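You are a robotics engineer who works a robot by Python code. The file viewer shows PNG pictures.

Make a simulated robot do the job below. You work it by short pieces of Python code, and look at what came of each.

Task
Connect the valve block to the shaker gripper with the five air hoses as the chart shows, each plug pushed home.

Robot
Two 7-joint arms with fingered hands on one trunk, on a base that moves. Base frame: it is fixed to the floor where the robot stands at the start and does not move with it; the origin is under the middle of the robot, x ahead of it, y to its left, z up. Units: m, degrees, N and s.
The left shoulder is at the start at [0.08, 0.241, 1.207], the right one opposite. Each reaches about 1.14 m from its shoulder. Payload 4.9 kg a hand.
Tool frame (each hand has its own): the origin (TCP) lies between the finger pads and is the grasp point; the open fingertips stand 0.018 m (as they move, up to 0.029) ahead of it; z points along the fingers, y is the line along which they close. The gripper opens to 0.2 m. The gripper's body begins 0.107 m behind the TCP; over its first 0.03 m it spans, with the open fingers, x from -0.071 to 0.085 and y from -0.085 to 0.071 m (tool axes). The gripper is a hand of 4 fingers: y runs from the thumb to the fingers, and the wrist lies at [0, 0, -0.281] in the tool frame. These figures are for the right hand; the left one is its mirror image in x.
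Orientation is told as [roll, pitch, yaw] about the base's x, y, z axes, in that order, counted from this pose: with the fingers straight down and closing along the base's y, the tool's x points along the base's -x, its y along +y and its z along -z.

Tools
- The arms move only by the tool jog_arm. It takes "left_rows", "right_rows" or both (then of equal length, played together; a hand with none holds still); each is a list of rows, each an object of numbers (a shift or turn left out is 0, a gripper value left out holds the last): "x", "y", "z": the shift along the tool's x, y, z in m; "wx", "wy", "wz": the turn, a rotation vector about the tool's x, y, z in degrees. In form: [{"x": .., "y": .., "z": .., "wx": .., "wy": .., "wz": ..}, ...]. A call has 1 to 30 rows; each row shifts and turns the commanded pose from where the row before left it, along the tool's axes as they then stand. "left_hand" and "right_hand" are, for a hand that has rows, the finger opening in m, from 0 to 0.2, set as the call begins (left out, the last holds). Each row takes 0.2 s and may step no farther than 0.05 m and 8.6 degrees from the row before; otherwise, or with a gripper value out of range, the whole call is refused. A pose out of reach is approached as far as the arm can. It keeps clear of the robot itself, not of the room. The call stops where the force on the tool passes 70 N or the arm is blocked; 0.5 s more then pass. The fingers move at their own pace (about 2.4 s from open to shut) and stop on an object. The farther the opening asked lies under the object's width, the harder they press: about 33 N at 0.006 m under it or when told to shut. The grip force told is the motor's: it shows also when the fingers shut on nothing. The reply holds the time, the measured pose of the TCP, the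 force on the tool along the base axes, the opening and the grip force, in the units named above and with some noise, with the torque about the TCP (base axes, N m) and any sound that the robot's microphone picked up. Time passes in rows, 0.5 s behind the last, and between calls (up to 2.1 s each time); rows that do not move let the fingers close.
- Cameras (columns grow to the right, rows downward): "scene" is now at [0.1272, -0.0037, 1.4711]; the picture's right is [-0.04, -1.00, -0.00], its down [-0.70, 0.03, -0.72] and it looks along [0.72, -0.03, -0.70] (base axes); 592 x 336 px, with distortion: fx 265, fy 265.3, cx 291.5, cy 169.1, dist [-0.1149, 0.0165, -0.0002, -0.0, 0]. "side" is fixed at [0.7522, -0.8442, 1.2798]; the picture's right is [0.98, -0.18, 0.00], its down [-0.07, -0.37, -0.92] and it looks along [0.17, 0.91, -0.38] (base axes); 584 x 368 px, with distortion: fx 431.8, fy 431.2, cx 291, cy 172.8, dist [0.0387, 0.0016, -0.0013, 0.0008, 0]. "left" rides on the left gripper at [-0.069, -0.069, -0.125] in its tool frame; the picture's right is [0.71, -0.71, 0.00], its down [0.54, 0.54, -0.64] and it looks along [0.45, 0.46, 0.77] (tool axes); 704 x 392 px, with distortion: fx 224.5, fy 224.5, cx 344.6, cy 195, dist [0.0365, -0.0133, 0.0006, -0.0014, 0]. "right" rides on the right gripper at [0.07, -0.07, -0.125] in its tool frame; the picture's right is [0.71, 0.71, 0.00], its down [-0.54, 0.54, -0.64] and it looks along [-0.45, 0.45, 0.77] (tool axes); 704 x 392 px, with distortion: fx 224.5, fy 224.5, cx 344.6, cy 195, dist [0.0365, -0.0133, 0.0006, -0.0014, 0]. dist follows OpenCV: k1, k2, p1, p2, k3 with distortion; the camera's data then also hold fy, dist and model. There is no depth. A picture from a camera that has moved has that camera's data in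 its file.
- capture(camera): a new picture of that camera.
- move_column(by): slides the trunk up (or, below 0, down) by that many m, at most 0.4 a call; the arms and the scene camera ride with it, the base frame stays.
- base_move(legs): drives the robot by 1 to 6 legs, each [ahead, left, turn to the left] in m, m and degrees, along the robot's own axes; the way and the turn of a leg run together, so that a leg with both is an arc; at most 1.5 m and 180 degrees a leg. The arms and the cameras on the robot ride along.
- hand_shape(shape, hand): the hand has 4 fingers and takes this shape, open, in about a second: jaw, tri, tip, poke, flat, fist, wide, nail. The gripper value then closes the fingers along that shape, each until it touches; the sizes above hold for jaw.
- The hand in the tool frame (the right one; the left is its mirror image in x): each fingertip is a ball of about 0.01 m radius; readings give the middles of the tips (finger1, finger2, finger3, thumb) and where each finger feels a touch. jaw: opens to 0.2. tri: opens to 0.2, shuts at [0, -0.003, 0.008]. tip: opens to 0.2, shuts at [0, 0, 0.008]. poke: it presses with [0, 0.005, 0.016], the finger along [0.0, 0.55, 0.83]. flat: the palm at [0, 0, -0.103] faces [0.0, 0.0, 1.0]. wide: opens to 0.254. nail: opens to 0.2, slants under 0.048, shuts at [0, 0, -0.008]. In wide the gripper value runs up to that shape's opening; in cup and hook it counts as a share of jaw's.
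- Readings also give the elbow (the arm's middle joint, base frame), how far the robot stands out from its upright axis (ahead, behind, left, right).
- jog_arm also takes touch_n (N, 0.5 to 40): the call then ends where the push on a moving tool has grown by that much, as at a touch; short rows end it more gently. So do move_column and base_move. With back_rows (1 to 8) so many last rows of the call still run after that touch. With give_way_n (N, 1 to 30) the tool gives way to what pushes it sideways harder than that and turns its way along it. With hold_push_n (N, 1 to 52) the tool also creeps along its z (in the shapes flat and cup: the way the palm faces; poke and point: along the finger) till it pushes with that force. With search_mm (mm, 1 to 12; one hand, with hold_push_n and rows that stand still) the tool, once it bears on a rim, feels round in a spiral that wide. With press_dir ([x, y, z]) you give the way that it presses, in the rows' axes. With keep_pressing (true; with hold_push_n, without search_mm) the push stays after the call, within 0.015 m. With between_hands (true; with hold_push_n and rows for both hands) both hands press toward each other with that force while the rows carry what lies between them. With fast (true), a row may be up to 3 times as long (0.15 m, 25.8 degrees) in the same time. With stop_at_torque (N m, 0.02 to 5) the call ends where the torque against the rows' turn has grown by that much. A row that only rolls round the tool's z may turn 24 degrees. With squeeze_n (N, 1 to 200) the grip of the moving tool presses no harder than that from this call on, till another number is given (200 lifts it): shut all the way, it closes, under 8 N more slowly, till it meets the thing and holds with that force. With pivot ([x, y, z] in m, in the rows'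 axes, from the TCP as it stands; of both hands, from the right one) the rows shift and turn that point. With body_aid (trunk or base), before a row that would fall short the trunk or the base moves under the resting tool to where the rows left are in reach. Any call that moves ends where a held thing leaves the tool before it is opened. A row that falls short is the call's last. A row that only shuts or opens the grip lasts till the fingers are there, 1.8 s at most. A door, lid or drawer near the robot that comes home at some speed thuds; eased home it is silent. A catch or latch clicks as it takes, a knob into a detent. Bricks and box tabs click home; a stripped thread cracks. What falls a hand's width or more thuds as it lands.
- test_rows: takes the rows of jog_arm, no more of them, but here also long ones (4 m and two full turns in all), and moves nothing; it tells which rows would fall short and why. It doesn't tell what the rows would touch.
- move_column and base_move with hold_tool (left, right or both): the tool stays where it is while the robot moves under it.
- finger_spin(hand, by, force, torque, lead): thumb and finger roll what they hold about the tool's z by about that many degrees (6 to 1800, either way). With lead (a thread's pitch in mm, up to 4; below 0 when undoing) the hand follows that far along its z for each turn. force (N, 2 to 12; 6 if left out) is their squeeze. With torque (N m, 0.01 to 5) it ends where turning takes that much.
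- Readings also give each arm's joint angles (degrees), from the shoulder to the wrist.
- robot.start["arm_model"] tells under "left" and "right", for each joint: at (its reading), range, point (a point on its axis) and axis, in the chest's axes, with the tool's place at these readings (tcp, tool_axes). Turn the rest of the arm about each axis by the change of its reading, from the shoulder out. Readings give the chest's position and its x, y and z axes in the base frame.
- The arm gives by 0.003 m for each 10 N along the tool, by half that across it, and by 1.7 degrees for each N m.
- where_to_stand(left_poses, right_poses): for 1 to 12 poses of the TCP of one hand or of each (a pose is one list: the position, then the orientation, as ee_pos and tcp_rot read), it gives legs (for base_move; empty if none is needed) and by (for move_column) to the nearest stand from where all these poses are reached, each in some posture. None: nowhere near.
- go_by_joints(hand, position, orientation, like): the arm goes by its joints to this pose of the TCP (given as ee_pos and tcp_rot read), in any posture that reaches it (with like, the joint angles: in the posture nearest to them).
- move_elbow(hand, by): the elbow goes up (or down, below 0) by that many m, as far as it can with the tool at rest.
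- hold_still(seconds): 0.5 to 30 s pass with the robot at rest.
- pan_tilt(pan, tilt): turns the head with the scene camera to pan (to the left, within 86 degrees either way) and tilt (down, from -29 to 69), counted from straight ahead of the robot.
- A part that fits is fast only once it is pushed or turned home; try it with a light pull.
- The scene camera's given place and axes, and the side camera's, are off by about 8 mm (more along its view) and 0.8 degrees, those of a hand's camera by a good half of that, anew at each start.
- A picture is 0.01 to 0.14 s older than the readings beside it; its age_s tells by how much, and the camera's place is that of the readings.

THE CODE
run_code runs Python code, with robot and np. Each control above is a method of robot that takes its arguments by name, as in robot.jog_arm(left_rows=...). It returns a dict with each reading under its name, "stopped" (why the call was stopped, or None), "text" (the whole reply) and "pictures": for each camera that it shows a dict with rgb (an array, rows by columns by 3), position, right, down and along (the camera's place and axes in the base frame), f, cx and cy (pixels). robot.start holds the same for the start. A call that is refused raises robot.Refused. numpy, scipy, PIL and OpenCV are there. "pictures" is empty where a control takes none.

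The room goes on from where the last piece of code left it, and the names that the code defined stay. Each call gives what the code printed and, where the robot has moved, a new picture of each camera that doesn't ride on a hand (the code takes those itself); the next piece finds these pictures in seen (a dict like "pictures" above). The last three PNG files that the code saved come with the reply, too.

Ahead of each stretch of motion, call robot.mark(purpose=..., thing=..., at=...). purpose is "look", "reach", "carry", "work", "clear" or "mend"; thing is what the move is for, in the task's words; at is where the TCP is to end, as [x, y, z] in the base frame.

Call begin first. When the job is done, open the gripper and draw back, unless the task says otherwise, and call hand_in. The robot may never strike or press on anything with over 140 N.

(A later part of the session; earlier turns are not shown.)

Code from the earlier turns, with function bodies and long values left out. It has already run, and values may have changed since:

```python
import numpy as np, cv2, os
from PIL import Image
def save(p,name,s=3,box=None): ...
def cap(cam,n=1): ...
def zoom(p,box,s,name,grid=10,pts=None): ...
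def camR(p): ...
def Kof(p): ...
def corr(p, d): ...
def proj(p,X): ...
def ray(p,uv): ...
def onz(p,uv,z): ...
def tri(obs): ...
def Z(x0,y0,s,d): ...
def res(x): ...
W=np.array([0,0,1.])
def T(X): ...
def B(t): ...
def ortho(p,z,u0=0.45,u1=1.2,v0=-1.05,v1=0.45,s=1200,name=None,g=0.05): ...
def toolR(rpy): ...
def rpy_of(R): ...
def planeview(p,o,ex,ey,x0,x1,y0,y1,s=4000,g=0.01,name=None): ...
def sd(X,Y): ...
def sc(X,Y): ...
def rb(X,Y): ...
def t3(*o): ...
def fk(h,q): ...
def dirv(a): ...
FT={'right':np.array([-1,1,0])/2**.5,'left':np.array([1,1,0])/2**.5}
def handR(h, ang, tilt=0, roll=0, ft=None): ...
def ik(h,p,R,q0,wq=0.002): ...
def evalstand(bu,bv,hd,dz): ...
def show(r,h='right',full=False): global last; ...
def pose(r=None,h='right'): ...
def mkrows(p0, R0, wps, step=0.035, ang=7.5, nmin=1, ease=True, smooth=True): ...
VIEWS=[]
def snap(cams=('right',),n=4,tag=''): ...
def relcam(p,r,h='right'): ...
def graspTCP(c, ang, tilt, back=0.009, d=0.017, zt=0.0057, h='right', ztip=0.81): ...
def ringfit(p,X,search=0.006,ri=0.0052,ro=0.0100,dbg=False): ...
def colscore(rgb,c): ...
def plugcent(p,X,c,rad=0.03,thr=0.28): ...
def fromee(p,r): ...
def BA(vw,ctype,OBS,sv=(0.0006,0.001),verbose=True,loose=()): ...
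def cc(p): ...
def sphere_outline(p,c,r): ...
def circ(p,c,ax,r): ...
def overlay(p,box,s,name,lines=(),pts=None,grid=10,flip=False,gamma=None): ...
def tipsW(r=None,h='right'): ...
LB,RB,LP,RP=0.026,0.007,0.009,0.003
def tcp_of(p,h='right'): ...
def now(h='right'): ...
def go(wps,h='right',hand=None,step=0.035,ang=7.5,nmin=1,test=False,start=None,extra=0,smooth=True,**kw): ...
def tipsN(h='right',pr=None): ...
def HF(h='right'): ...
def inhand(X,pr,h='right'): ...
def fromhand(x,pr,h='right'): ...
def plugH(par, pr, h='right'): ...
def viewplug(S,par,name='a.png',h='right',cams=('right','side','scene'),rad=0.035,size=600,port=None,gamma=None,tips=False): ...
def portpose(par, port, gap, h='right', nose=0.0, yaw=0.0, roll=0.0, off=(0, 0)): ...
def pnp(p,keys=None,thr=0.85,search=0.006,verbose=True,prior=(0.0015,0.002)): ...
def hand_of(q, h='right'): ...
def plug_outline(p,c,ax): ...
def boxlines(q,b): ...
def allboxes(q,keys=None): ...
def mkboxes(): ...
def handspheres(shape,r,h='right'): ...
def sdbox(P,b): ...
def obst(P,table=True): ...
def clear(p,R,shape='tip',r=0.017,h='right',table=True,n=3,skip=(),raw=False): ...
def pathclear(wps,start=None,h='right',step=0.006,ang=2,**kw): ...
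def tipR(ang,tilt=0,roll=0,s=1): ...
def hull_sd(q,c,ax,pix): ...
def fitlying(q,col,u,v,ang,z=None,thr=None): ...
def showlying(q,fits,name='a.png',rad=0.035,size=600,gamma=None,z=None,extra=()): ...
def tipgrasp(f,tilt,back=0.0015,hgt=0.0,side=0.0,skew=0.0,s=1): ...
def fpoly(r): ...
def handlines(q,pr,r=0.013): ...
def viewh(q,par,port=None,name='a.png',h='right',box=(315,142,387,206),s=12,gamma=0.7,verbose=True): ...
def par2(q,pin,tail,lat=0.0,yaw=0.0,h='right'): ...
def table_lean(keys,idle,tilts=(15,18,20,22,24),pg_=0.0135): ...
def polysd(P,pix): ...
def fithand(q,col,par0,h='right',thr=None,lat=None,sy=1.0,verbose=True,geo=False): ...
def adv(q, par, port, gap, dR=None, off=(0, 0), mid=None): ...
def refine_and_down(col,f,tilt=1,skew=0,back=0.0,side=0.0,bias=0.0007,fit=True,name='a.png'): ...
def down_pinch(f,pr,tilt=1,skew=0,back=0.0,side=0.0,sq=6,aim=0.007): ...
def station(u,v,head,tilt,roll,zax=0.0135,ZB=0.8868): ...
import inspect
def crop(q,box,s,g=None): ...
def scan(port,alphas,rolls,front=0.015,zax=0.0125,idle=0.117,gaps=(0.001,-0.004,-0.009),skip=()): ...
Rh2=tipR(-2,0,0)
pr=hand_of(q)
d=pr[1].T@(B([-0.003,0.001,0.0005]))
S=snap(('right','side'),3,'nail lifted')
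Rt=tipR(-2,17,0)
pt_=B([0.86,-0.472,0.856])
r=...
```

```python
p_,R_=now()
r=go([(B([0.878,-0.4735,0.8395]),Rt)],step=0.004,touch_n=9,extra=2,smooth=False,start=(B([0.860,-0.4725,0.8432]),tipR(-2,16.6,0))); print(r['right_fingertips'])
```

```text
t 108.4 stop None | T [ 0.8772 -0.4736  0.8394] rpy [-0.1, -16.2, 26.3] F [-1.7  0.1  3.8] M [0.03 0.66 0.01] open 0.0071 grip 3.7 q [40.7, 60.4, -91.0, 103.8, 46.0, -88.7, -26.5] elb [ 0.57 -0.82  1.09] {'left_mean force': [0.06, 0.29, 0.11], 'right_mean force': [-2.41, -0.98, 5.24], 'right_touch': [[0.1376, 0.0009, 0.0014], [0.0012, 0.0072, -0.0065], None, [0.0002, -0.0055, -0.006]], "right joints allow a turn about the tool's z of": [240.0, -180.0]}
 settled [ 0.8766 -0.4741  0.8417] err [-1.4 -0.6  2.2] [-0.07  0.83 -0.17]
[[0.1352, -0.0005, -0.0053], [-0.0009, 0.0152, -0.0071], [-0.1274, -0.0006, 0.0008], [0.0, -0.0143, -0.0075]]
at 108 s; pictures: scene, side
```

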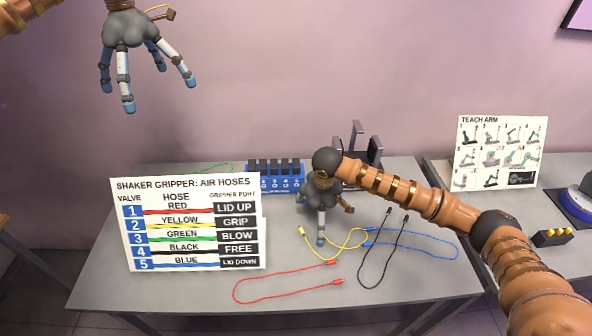

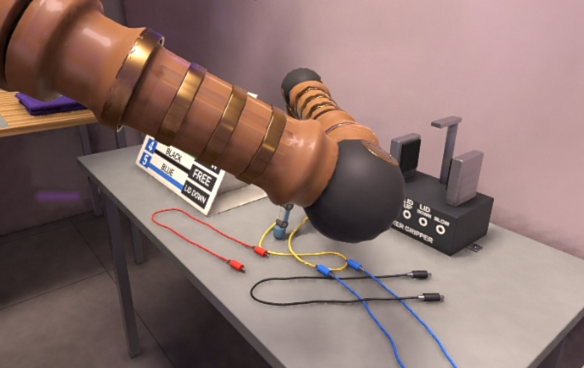

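```python
r=go([(B([0.897,-0.4745,0.8325]),tipR(-2,18.5,0))],step=0.004,touch_n=10,extra=2,smooth=False,start=(B([0.878,-0.4735,0.8395]),Rt)); print(r['right_fingertips'])
S=snap(('right','side'),3,'idle test')
Image.fromarray(crop(S['right'],(280,110,440,250),6)).save('a.png'); Image.fromarray(crop(S['side'],(220,150,380,270),7)).save('b.png')
```

```text
t 110.4 stop None | T [ 0.8966 -0.4743  0.8341] rpy [-0.1, -16.7, 26.4] F [-1.9  0.5  8.5] M [0.02 1.19 0.  ] open 0.0071 grip 4.1 q [39.5, 60.5, -90.4, 100.6, 45.7, -86.9, -28.0] elb [ 0.57 -0.81  1.09] {'left_mean force': [-0.09, -0.3, -0.12], 'right_mean force': [-1.94, -0.78, 7.48], 'right_touch': [[0.1522, -0.0004, -0.0099], [0.0012, 0.0068, -0.0063], None, [-0.0001, -0.0069, -0.0066]], "right joints allow a turn about the tool's z of": [240.0, -180.0]}
 settled [ 0.8953 -0.4749  0.8358] err [-1.7 -0.4  3.3] [-0.11  1.7  -0.03]
[[0.1496, 0.0, -0.0171], [-0.0009, 0.0152, -0.0071], [-0.1274, -0.0006, 0.0008], [0.0, -0.0143, -0.0075]]
at 110 s; pictures: scene, side, a.png, b.png
```

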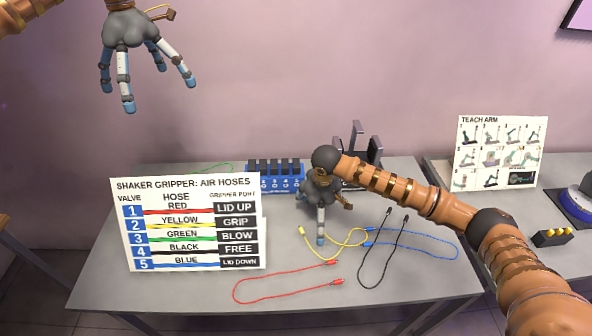

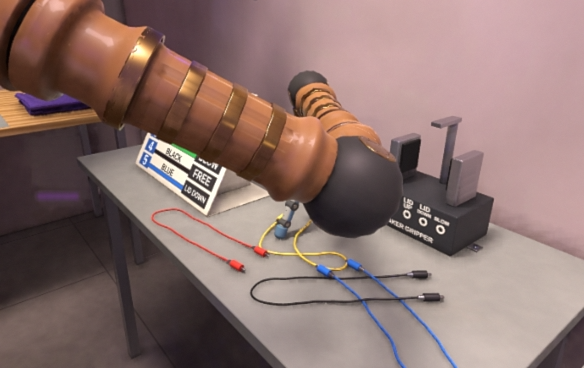

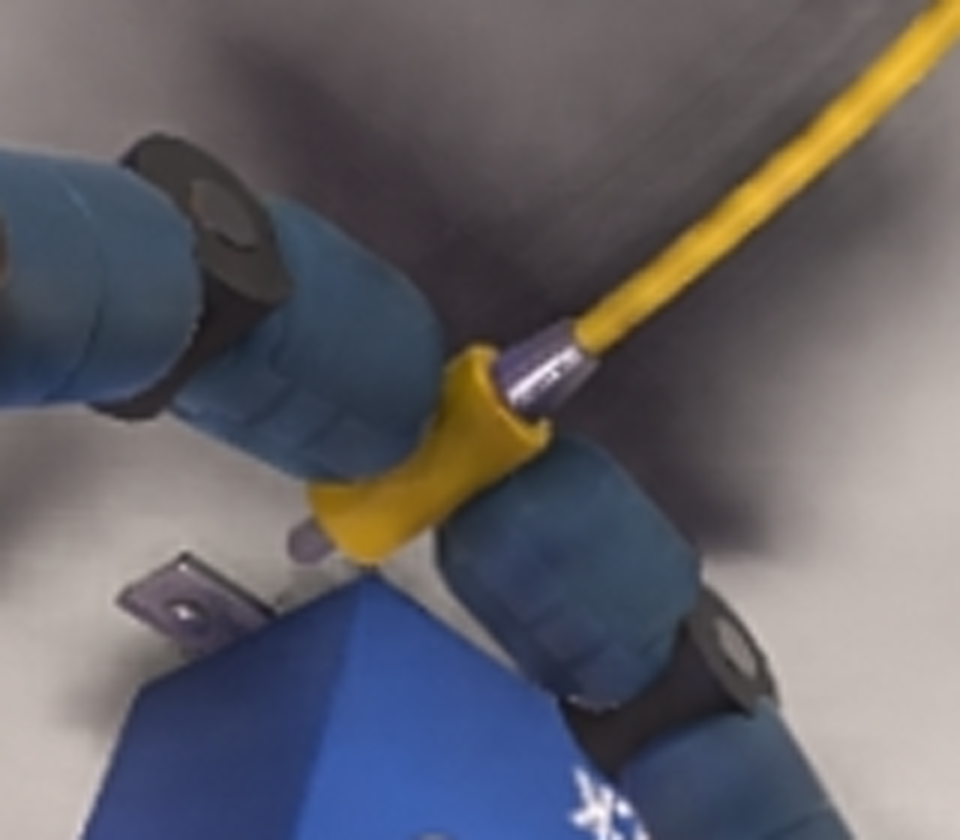

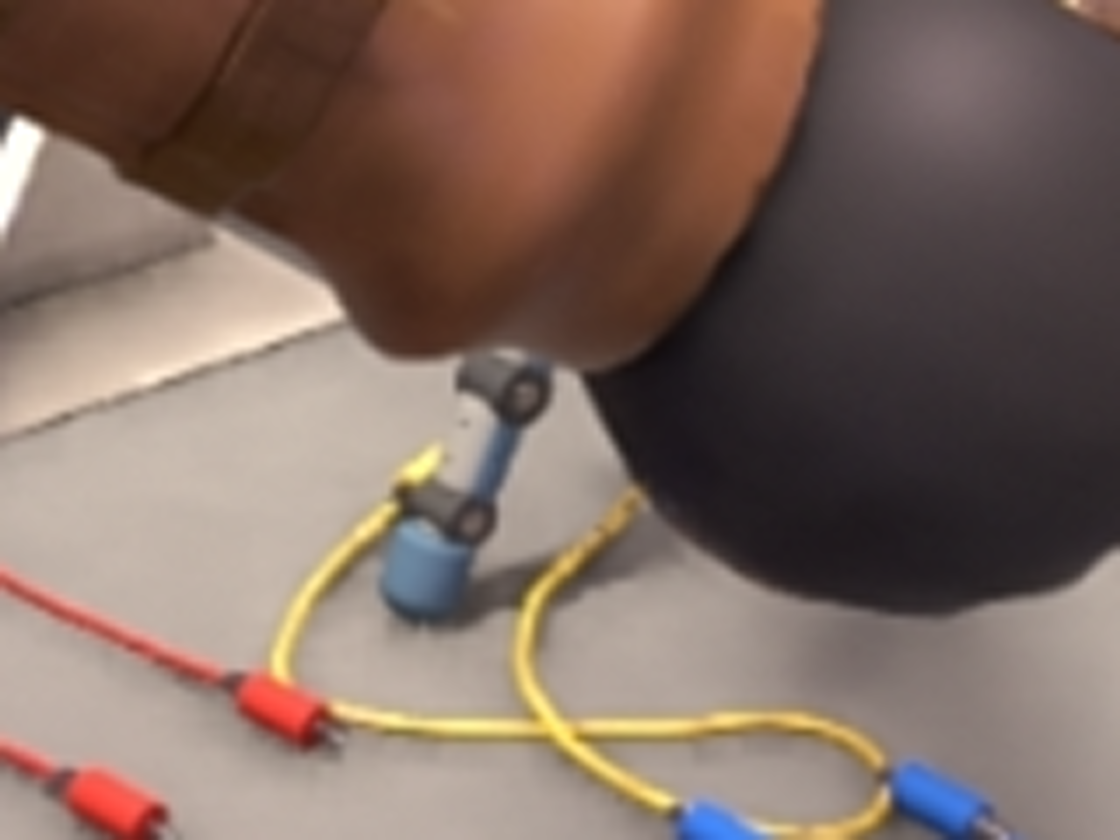

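```python
R21=tipR(-2,20.5,0)
robot.mark(purpose='carry',thing='yellow hose plug',at=[float(x) for x in B([0.928,-0.476,0.803])])
r=go([(B([0.922,-0.4755,0.812]),R21)],step=0.005,touch_n=8,smooth=False,start=(B([0.897,-0.4745,0.8325]),tipR(-2,18.5,0))); print(r['right_fingertips'])
S=snap(('right','side'),3,'pivot mid')
Image.fromarray(crop(S['right'],(280,110,440,250),6)).save('a.png'); Image.fromarray(crop(S['side'],(220,150,380,270),7)).save('b.png')
```

```text
t 112.2 stop stopped in row 6 (right hand): the force on the tool changed by as much as was asked; the commanded pose now lies on the row's line, as far along as the tool got | T [ 0.9084 -0.4744  0.8284] rpy [-0.2, -14.5, 26.5] F [-0.2 -0.6  7.8] M [ 0.04  1.12 -0.01] open 0.0071 grip 4.0 q [37.7, 60.9, -89.0, 96.6, 48.3, -86.8, -30.4] elb [ 0.58 -0.8   1.1 ] {'right_touch': [[0.1495, 0.0005, -0.0077], [0.0005, 0.0072, -0.0065], None, [0.0006, -0.006, -0.0055]], "right joints allow a turn about the tool's z of": [240.0, -160.0], 'stopped in row 6 (right hand)': "the force on the tool changed by as much as was asked; the commanded pose now lies on the row's line, as far along as the tool got"}
 settled [ 0.9066 -0.4745  0.8304] err [-15.4   1.   18.4] [0.   6.04 0.13]
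[[0.1481, -0.0003, -0.0148], [-0.0009, 0.0152, -0.0071], [-0.1274, -0.0006, 0.0008], [0.0, -0.0143, -0.0075]]
at 112 s; pictures: scene, side, a.png, b.png
```

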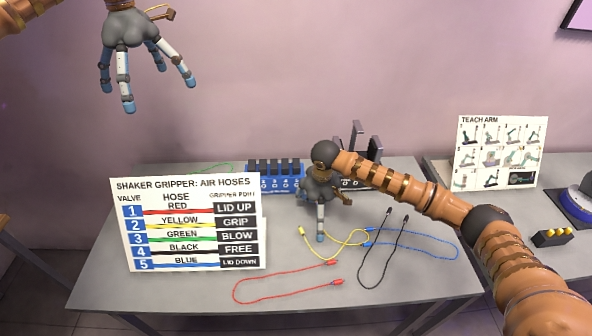

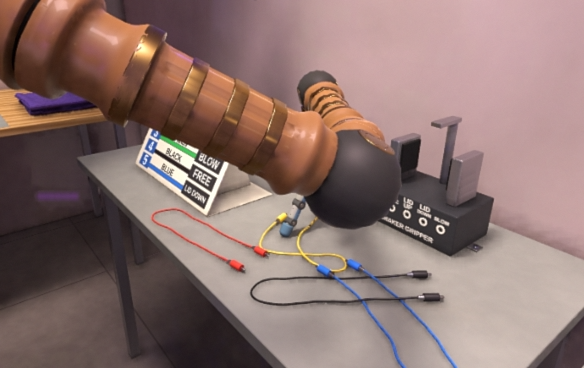

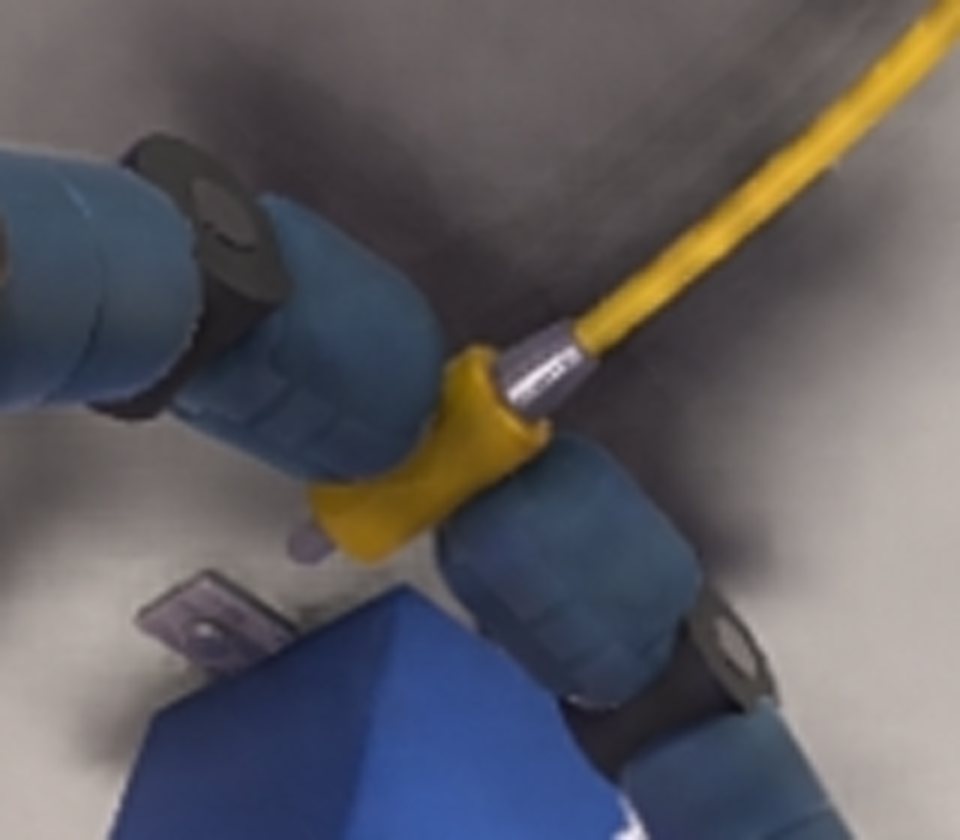

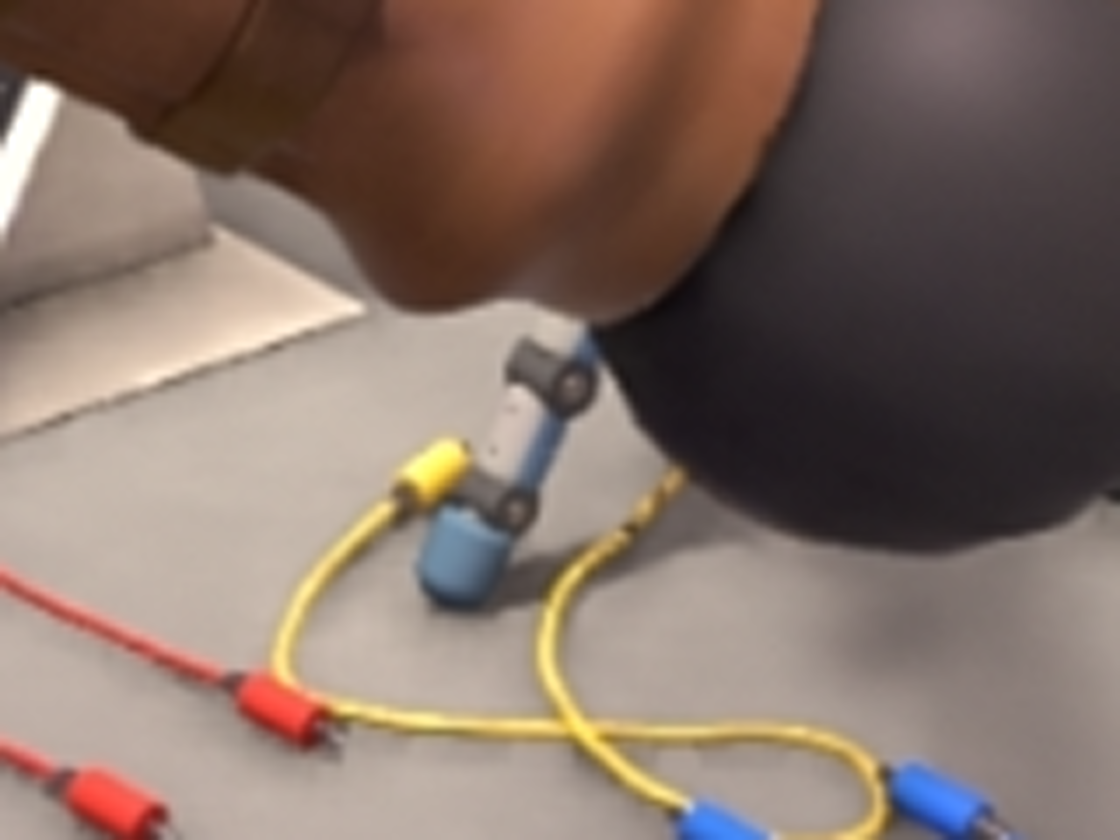

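```python
def idlepoly(r):
    # idle finger: rigid, swung about its base joint; r = radial place of its tip
    b=np.array([0.055,-0.112]); P=np.array([[0.097,-0.057],[0.127,-0.026],[0.146,-0.013]])-b
    a=np.arcsin((r-0.055)/np.linalg.norm(P[2]))-np.arctan2(P[2,0],P[2,1])
    Rm=np.array([[np.cos(a),-np.sin(a)],[np.sin(a),np.cos(a)]])
    return np.vstack([b,P@Rm+b])
IDL={'f':0.127,'r':0.127}
def handspheres(shape,r,h='right'):
    S=[];N=[]
    for nm,d in [('f+x',(1,0)),('f+y',(0,1)),('f-x',(-1,0)),('th',(0,-1))]:
        if shape in('tip','nail') and d[0]!=0: P=idlepoly(IDL['f' if d[0]*FT[h][0]>0 else 'r'])
        elif shape=='nail' and r<0.04: P=np.array([[0.055,-0.112],[0.0677+0.6*(r-0.0145),-0.044],[r+0.023,-0.0095],[r,-0.0077]])
        else: P=fpoly(r)
        for i in range(3):
            for t in np.linspace(0,1,16 if i<2 else 7):
                a=P[i]+t*(P[i+1]-P[i])
                for s_ in (-0.003,0.003): S.append([a[0]*d[0]+s_*d[1],a[0]*d[1]+s_*d[0],a[1],0.009]); N.append(nm+str(i))
    for z,rr in [(-0.113,0.059),(-0.13,0.059),(-0.145,0.055),(-0.16,0.042)]:
        for a in np.arange(0,360,12): S.append([rr*np.cos(np.radians(a)),rr*np.sin(np.radians(a)),z,0.010]); N.append('palm')
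    for z in np.arange(-0.17,-0.29,-0.015): S.append([0,0,z,0.040]); N.append('wrist')
    S.append([0,0,-0.281,0.055]); N.append('wristball')
    S.append([0.073*(1 if h=='right' else -1),-0.073,-0.131,0.018]); N.append('cam')
    return np.array(S),N
print(idlepoly(0.127),idlepoly(0.116),idlepoly(0.149))
q=cc(S['right']); pr=hand_of(q)
par=par2(q,(330.8,200.8),(378,166.3),lat=0.0)
# check the idle finger model against the picture
L_=[]
for nm,sx,r_ in (('rear',1,0.1481),('front',-1,0.1274)):
    Pp=idlepoly(r_); X=np.c_[sx*Pp[:,0],0*Pp[:,0],Pp[:,1]]
    for y in (-0.012,0.012): L_.append(proj(q,(X+[0,y,0])@pr[1].T+pr[0]))
overlay(q,(400,0,704,392),3,'b.png',L_,grid=20)
viewh(q,par,None,'a.png',box=(315,145,400,215),s=9);
ZB=0.8868
Rs=tipR(8,19.5,0); ps=B([0.974,-0.531,ZB+RB])-Rs@np.array([0,0,-0.0045])
w=[(B([0.905,-0.476,0.86]),tipR(-1,17,0)),(B([0.93,-0.495,0.905]),tipR(3,19,0)),(ps+0.014*W,Rs)]
print(T(ps),pathclear(w,shape='nail',r=0.0145),clear(ps,Rs,'nail',0.0145,n=5))
```

```text
[[ 0.055  -0.112 ]
 [ 0.0866 -0.0504]
 [ 0.1106 -0.0146]
 [ 0.127   0.0016]] [[ 0.055  -0.112 ]
 [ 0.0806 -0.0477]
 [ 0.1012 -0.0098]
 [ 0.116   0.0078]] [[ 0.055  -0.112 ]
 [ 0.0987 -0.0583]
 [ 0.1296 -0.0283]
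 [ 0.149  -0.0158]]
len 45.0 par [13.6  0.   1.2] [ 0.  -2.9]
[ 0.9755 -0.5308  0.8896] [(-4.5, 'table', 'f+x2', 0.04), (7.6, 'jawL', 'f-x0', 1.0), (12.6, 'padL', 'th1', 1.0), (14.8, 'base', 'th2', 1.0), (28.8, 'valve', 'f-x1', 0.04)] [(0.8, 'base', 'th2'), (5.6, 'jawL', 'f-x0'), (14.0, 'padL', 'th1'), (38.9, 'table', 'f+x2'), (42.1, 'valve', 'f+y1')]
at 112 s; pictures: b.png, a.png
```

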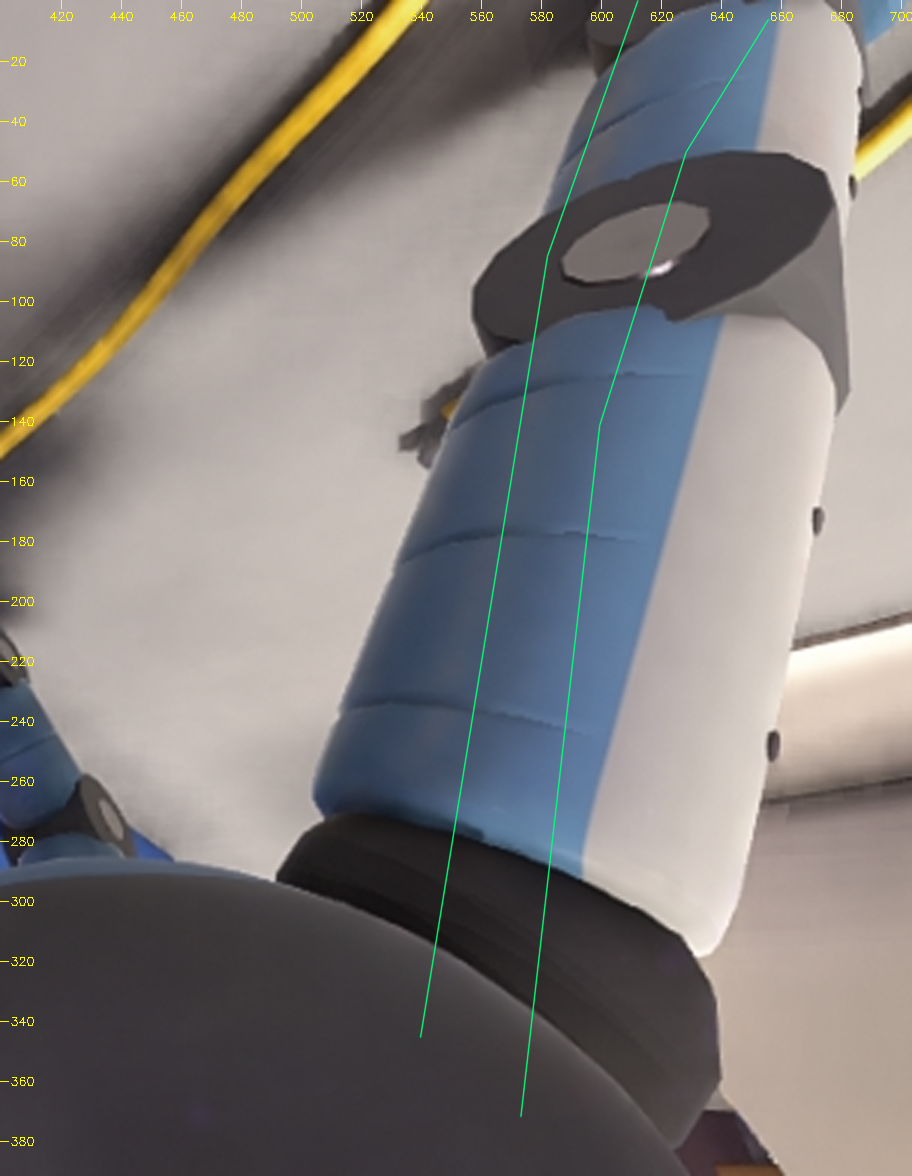

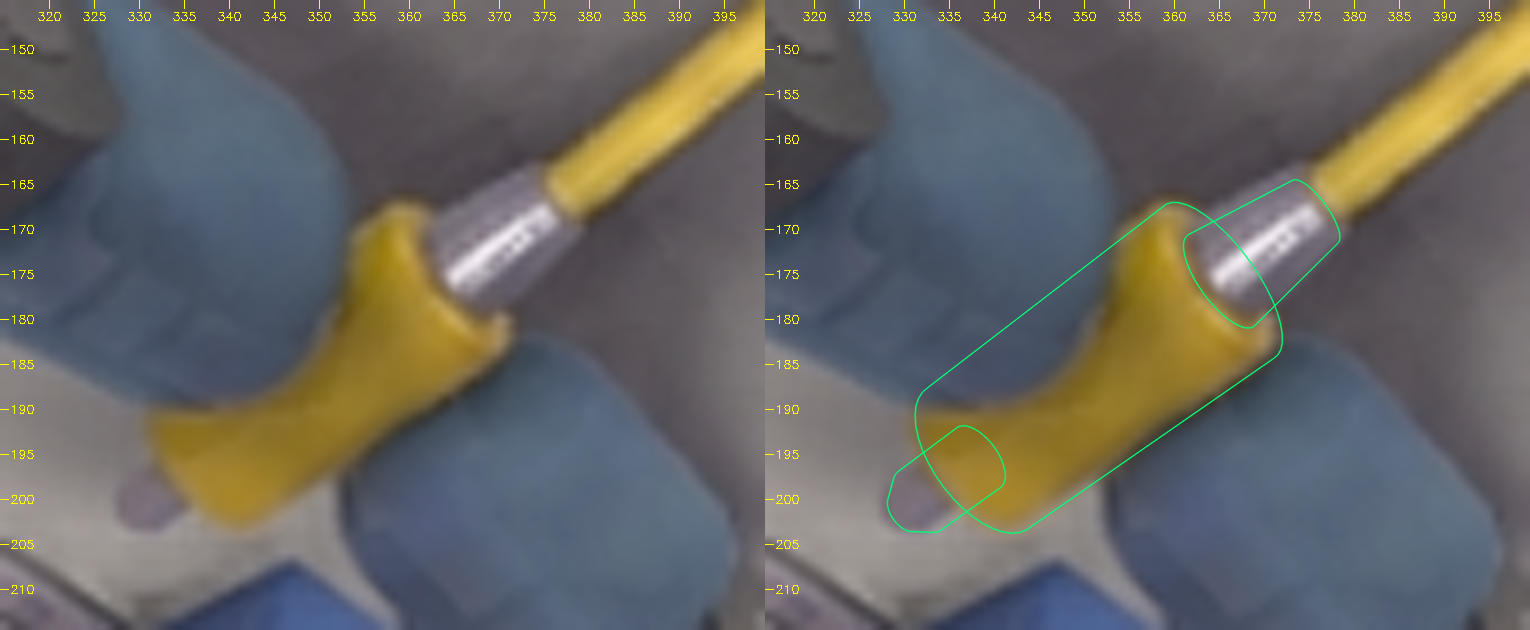

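```python
def onplane(q,uv,ax,val):
    pr=hand_of(q); o=(q['position']-pr[0])@pr[1]; d=ray(q,uv)@pr[1]; return o+d*(val-o[ax])/d[ax]
for y in (-0.011,-0.013): print(y,onplane(q,(611.5,81),1,y))
ids=[i for i,v_ in enumerate(VIEWS) if v_['cam']=='right' and v_['tag'] in('nail 24','nail lifted','pinched','idle test')]
print(ids,[VIEWS[i]['read']['right_fingertips'][0] for i in ids])
Image.fromarray(np.hstack([overlay(cc(VIEWS[i]),(480,0,704,300),2,None,[],grid=20) for i in ids])).save('a.png')
```

```text
-0.011 [ 0.1019 -0.011  -0.0618]
-0.013 [ 0.1007 -0.013  -0.064 ]
[64, 84, 93, 95] [[0.1164, -0.0003, 0.0073], [0.1428, -0.0002, -0.0112], [0.1267, -0.0005, -0.0003], [0.1496, 0.0, -0.0171]]
at 112 s; pictures: a.png
```

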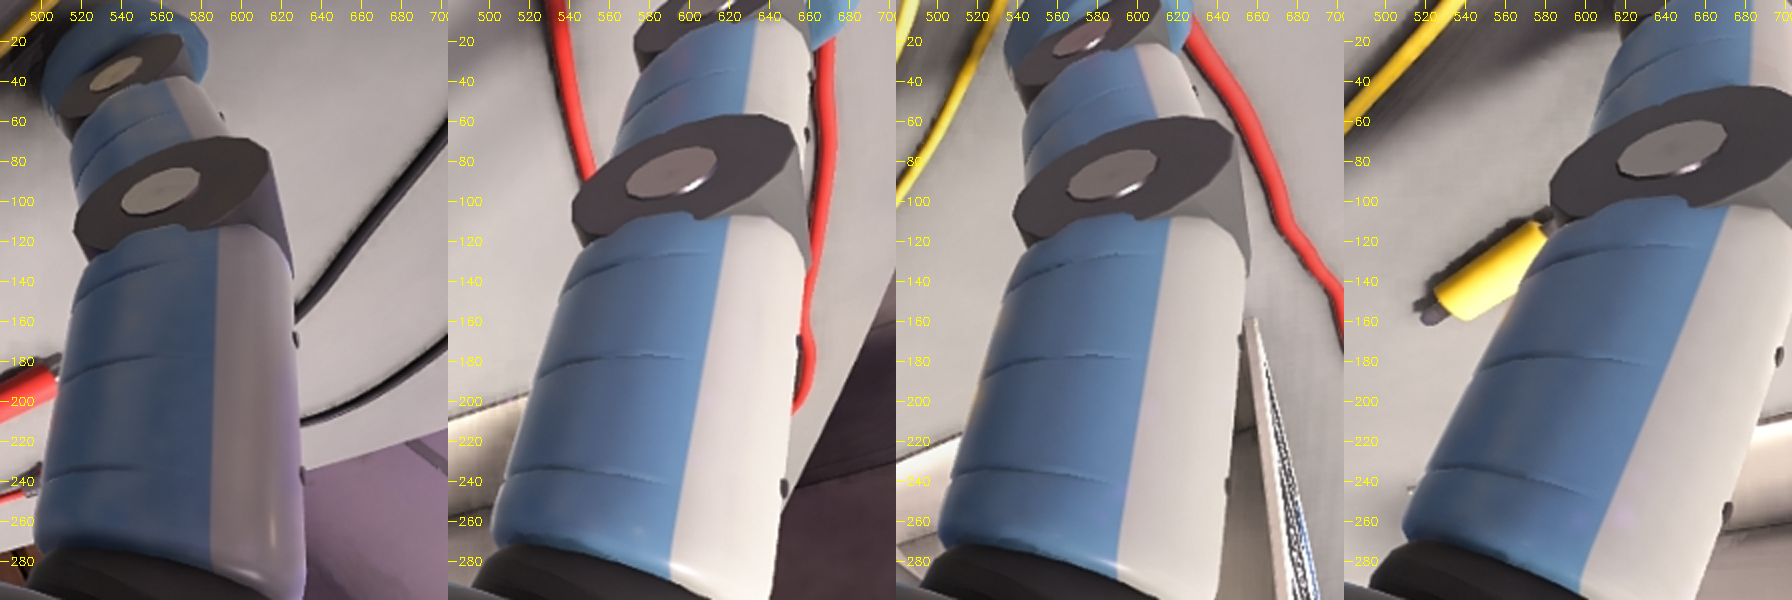

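```python
for i,uv in zip(ids,[(560,95),(591,86),(588,86),(644,74)]): print(onplane(cc(VIEWS[i]),uv,1,-0.012))
print(onplane(cc(VIEWS[ids[0]]),(538,36),1,-0.011),onplane(cc(VIEWS[ids[2]]),(571,20),1,-0.011),onplane(cc(VIEWS[ids[1]]),(607,0),1,-0.011))
def idlepoly(r):
    RR=[0.116,0.127,0.146]; J2=np.array([[0.091,-0.056],[0.0965,-0.059],[0.097,-0.0595]]); J3=np.array([[0.110,-0.015],[0.1195,-0.021],[0.130,-0.029]]); TP=np.array([[0.116,0.007],[0.127,0.0],[0.146,-0.013]])
    g=lambda A:[np.interp(r,RR,A[:,0]),np.interp(r,RR,A[:,1])]
    return np.array([[0.055,-0.112],g(J2),g(J3),g(TP)])
Rs=tipR(9,19.5,0); ps=B([0.974,-0.530,ZB+RB])-Rs@np.array([0,0,-0.0035])
w=[(B([0.905,-0.476,0.86]),tipR(-1,17,0)),(B([0.93,-0.495,0.905]),tipR(4,19,0)),(ps+0.013*W,Rs)]
print(T(ps),pathclear(w,shape='nail',r=0.0145),clear(ps,Rs,'nail',0.0145,n=5))
robot.mark(purpose='carry',thing='yellow hose plug',at=[float(x) for x in ps])
r=go(w,step=0.02); print(r['right_fingertips'])
S=snap(('right','side'),3,'station nail'); q,ob=pnp(S['right']); pr=hand_of(q); print(T(pr[0]),T(pr[0]-now()[0])*1000)
Image.fromarray(crop(S['right'],(280,110,440,250),6)).save('a.png'); Image.fromarray(crop(S['side'],(300,130,460,250),7)).save('b.png')
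```

```text
[ 0.0938 -0.012  -0.0564]
[ 0.0986 -0.012  -0.0603]
[ 0.0984 -0.012  -0.0596]
[ 0.105  -0.012  -0.0668]
[ 0.1103 -0.011  -0.0182] [ 0.1177 -0.011  -0.024 ] [ 0.1258 -0.011  -0.0279]
[ 0.9752 -0.5298  0.8905] [(-3.0, 'table', 'f+x2', 0.04), (9.6, 'jawL', 'th1', 1.0), (12.3, 'padL', 'th1', 1.0), (14.8, 'base', 'th2', 1.0), (29.3, 'valve', 'f-x1', 0.04)] [(1.8, 'base', 'th2'), (9.3, 'jawL', 'f-x0'), (13.4, 'padL', 'th1'), (41.3, 'table', 'f+x2'), (42.2, 'valve', 'f+y1')]
t 114.5 stop None | T [ 0.974  -0.5286  0.9003] rpy [-0.3, -21.4, 37.5] F [0.5 0.7 0.4] M [-0.03 -0.02  0.01] open 0.0071 grip 3.8 q [42.3, 66.7, -85.6, 95.9, 52.2, -80.6, -46.9] elb [ 0.58 -0.84  1.14] {'right_touch': [None, [-0.0008, 0.007, -0.0053], None, [-0.0004, -0.0059, -0.0062]], "right joints allow a turn about the tool's z of": [260.0, -140.0]}
 settled [ 0.9716 -0.5303  0.9026] err [-3.5 -0.5 -0.9] [-0.02 -1.82 -0.14]
[[0.1302, 0.0005, 0.0002], [-0.0009, 0.0152, -0.0071], [-0.1274, -0.0006, 0.0008], [0.0, -0.0143, -0.0075]]
pnp [('V4', np.float64(0.87)), ('V5', np.float64(0.85)), ('G1', np.float64(0.91)), ('G2', np.float64(0.91))] shift [ 0.5 -0.7 -1. ] [ 0.03  0.04 -0.08] res [-0.04  0.01  0.1  -0.05 -0.08 -0.    0.02  0.02]
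[ 0.972  -0.531   0.9015] [ 0.4211 -0.7027 -1.0973]
at 115 s; pictures: scene, side, a.png, b.png
```

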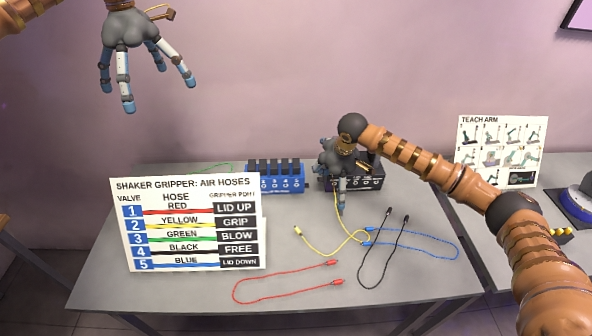

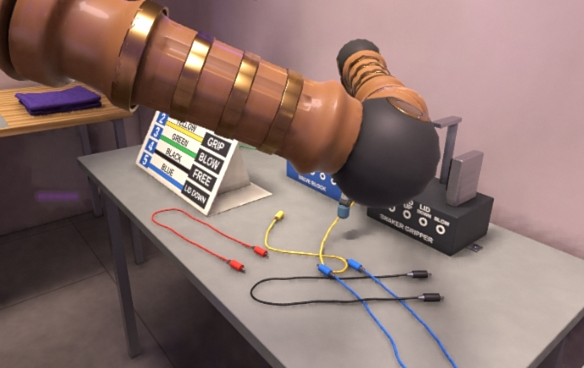

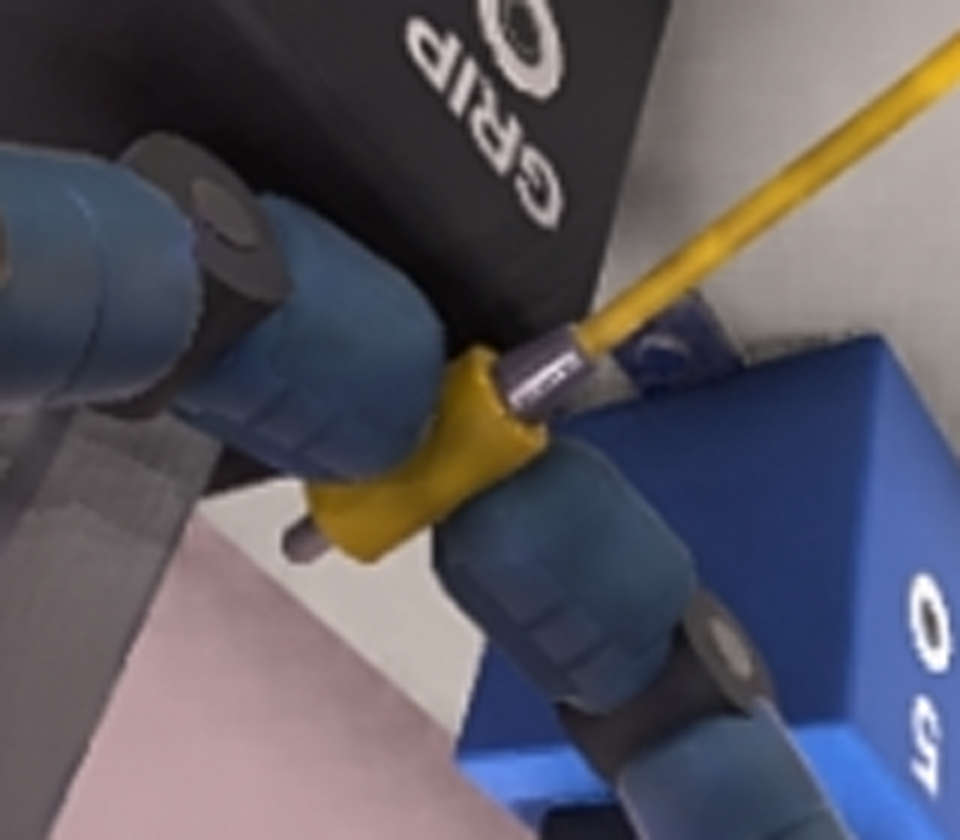

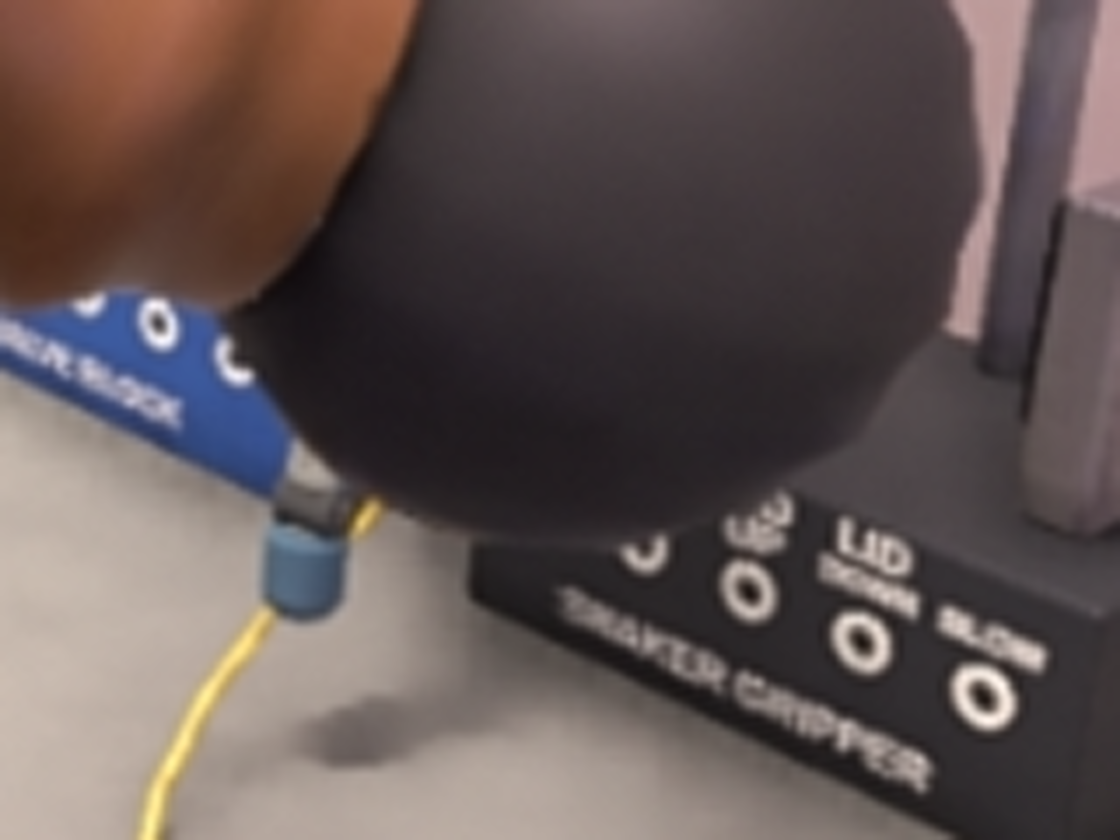

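```python
Rs=tipR(9,20.5,0)
r=go([(B([0.9755,-0.530,0.8965]),Rs),(B([0.9755,-0.530,0.8875]),Rs)],start=pr,step=0.002,touch_n=6,smooth=False); print(r['right_fingertips'])
S=snap(('right',),4,'station nail press'); q,ob=pnp(S['right']); pr=hand_of(q); print(T(pr[0]))
viewh(q,par,None,'a.png',box=(315,145,400,215),s=9);
```

```text
t 116.7 stop stopped in row 8 (right hand): the force on the tool changed by as much as was asked; the commanded pose now lies on the row's line, as far along as the tool got | T [ 0.9779 -0.5296  0.8934] rpy [0.2, -20.7, 37.6] F [-0.   0.1  0.3] M [ 0.02 -0.01  0.02] open 0.0074 grip 3.9 q [41.5, 66.3, -85.4, 93.8, 52.8, -79.9, -48.3] elb [ 0.58 -0.84  1.13] {'right_touch': [None, [0.0013, 0.0078, -0.0085], None, [-0.0003, -0.0067, -0.0071]], "right joints allow a turn about the tool's z of": [260.0, -140.0], 'stopped in row 8 (right hand)': "the force on the tool changed by as much as was asked; the commanded pose now lies on the row's line, as far along as the tool got"}
 settled [ 0.9778 -0.5279  0.8939] err [2.3 2.1 6.4] [ 0.17 -0.1   0.21]
[[0.1254, 0.0005, 0.0009], [0.0016, 0.0129, -0.0076], [-0.1274, -0.0006, 0.0008], [-0.0005, -0.0126, -0.0076]]
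pnp [('V5', np.float64(0.87)), ('G1', np.float64(0.9)), ('G2', np.float64(0.9))] shift [ 0.4 -2.6 -0.8] [ 0.04  0.01 -0.06] res [ 0.05 -0.03 -0.09  0.03  0.03 -0.02]
[ 0.9781 -0.5306  0.8929]
at 117 s; pictures: scene, side, a.png
```

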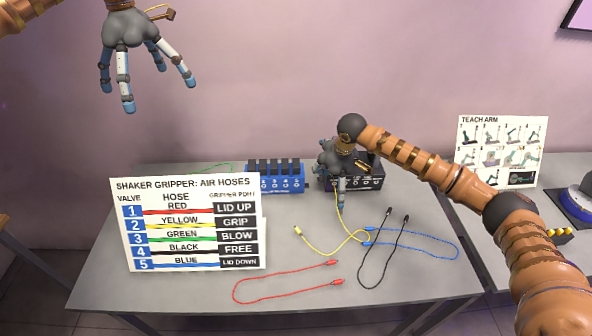

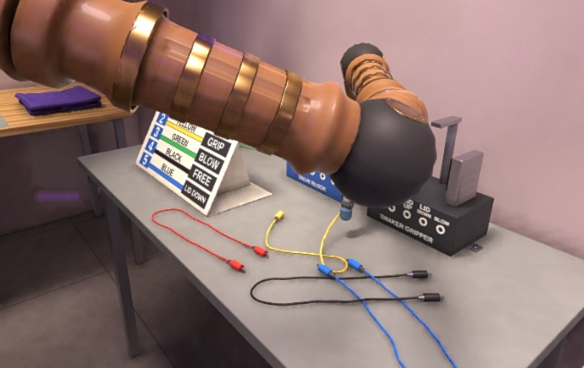

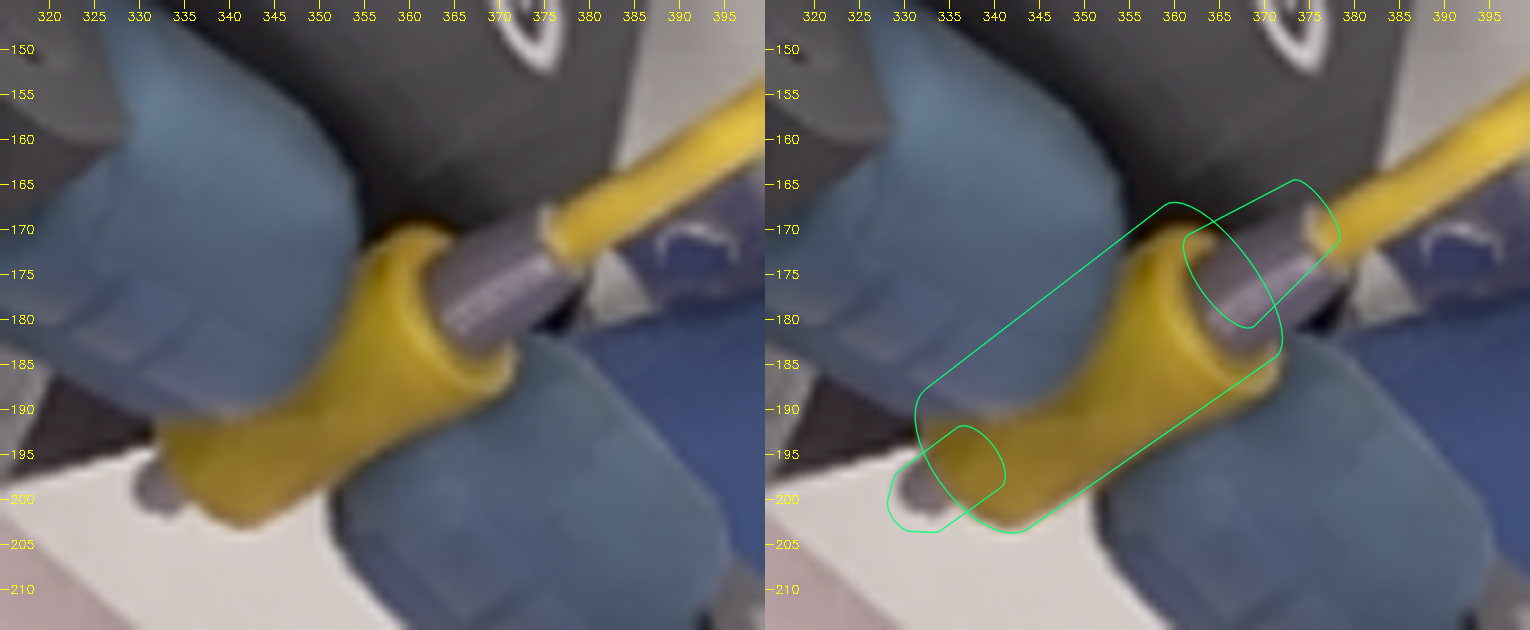

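```python
def tailpts(q,c,ax):
    return cv2.convexHull(np.vstack([circ(q,c-ax*LB/2,ax,0.0042),circ(q,c-ax*(LB/2+0.009),ax,0.0028)]).astype(np.float32))[:,0]
for lat in (0,0.0007): parb=par2(q,(332.3,198.7),(377.5,170.3),lat=lat)
parb=par2(q,(332.3,198.7),(377.5,170.3),lat=0.0002)
c,ax=plugH(parb,pr); print(T(c),np.degrees(np.arcsin(ax[2])))
viewh(q,parb,None,'a.png',box=(315,145,400,215),s=9);
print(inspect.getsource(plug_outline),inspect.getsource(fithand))
```

```text
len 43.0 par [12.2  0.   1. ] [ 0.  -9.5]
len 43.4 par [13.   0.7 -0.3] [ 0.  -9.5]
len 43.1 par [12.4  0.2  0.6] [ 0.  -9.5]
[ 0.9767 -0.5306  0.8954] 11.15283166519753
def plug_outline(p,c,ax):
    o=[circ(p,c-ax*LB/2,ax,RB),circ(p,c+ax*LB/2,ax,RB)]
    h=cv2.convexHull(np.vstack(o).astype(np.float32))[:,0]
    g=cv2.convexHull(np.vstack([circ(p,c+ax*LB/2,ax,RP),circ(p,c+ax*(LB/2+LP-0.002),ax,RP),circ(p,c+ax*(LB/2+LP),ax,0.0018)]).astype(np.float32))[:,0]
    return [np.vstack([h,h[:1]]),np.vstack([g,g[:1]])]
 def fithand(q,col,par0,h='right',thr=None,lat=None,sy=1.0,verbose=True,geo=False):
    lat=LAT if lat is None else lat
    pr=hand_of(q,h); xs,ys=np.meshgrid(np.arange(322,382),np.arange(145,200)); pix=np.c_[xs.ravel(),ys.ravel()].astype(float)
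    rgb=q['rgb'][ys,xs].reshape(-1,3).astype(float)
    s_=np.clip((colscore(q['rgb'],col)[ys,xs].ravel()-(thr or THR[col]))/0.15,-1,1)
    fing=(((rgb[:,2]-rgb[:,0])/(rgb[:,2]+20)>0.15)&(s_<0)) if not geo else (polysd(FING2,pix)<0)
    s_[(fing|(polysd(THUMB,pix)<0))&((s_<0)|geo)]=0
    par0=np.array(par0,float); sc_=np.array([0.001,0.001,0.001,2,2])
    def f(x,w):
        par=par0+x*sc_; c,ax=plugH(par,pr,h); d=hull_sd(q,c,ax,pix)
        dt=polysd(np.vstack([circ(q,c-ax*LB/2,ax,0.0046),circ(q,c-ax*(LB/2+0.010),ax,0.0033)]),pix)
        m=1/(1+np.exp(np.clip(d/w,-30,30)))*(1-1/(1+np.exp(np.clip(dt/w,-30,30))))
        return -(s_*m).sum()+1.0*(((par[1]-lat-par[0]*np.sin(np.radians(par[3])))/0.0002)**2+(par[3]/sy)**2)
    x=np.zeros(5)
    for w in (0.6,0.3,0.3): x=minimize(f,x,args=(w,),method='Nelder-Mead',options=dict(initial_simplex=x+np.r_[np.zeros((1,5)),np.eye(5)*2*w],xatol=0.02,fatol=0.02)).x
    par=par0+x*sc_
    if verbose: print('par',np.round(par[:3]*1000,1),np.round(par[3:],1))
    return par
at 117 s; pictures: a.png
```

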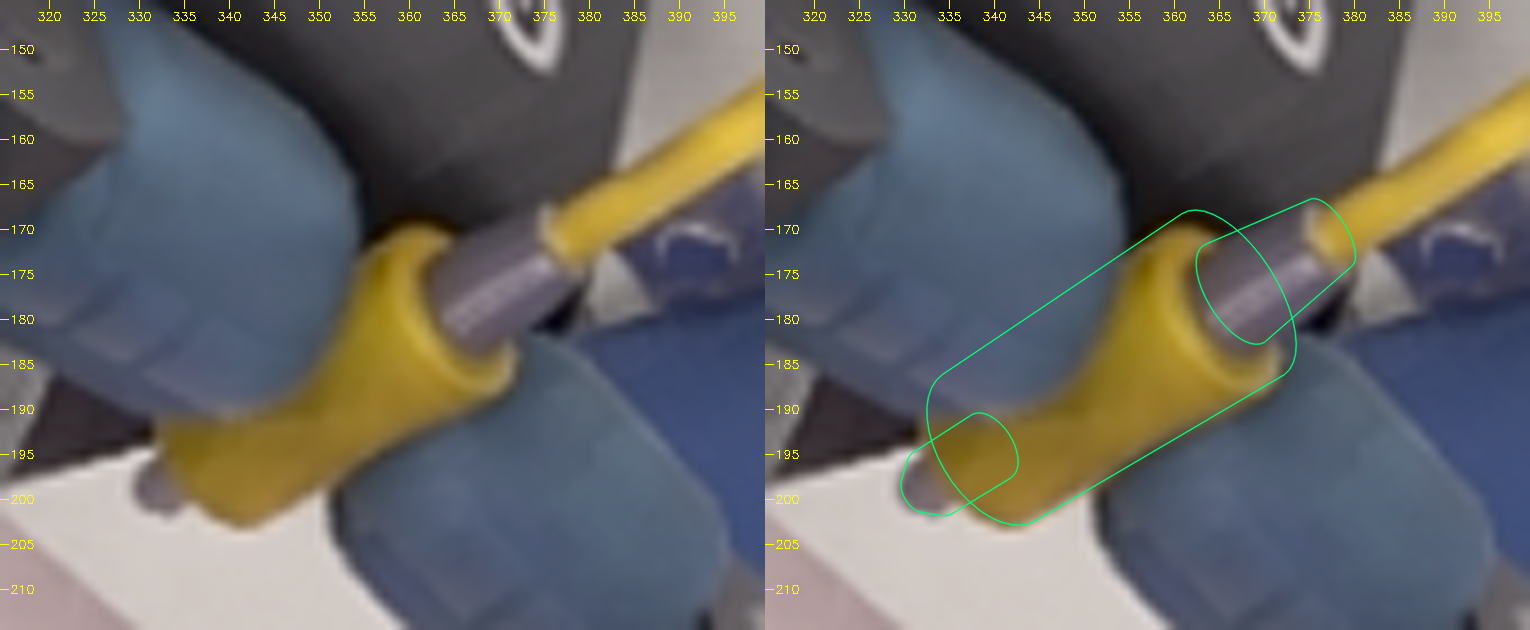

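```python
r=go([(pr[0]+B([-0.001,0,-0.0045]),pr[1])],start=pr,step=0.0015,smooth=False,extra=1); print(r['right_fingertips'])
S=snap(('right',),4,'station nail press2'); q,ob=pnp(S['right']); pr=hand_of(q); print(T(pr[0]))
viewh(q,parb,None,'a.png',box=(315,145,400,215),s=9);
```

```text
t 119.0 stop None | T [ 0.9764 -0.5288  0.8927] rpy [-0.1, -20.8, 37.6] F [ 3.  -0.3  6. ] M [ 0.01  0.06 -0.02] open 0.0078 grip 4.0 q [41.8, 66.1, -85.5, 94.0, 52.5, -79.8, -48.4] elb [ 0.58 -0.84  1.13] {'right_touch': [None, [0.0011, 0.0089, -0.0065], None, [0.002, -0.0055, -0.0039]], "right joints allow a turn about the tool's z of": [260.0, -140.0]}
 settled [ 0.9766 -0.53    0.8928] err [-0.5  0.5  4.4] [-0.   -0.2  -0.12]
[[0.1254, 0.0005, 0.0009], [0.0003, 0.0132, -0.0097], [-0.1274, -0.0006, 0.0008], [-0.0004, -0.0127, -0.0092]]
pnp [('V5', np.float64(0.86)), ('G1', np.float64(0.91)), ('G2', np.float64(0.9))] shift [ 0.4 -1.3 -0.8] [ 0.02  0.07 -0.1 ] res [ 0.09 -0.03 -0.12 -0.02  0.04  0.02]
[ 0.9768 -0.5314  0.892 ]
at 119 s; pictures: scene, side, a.png
```

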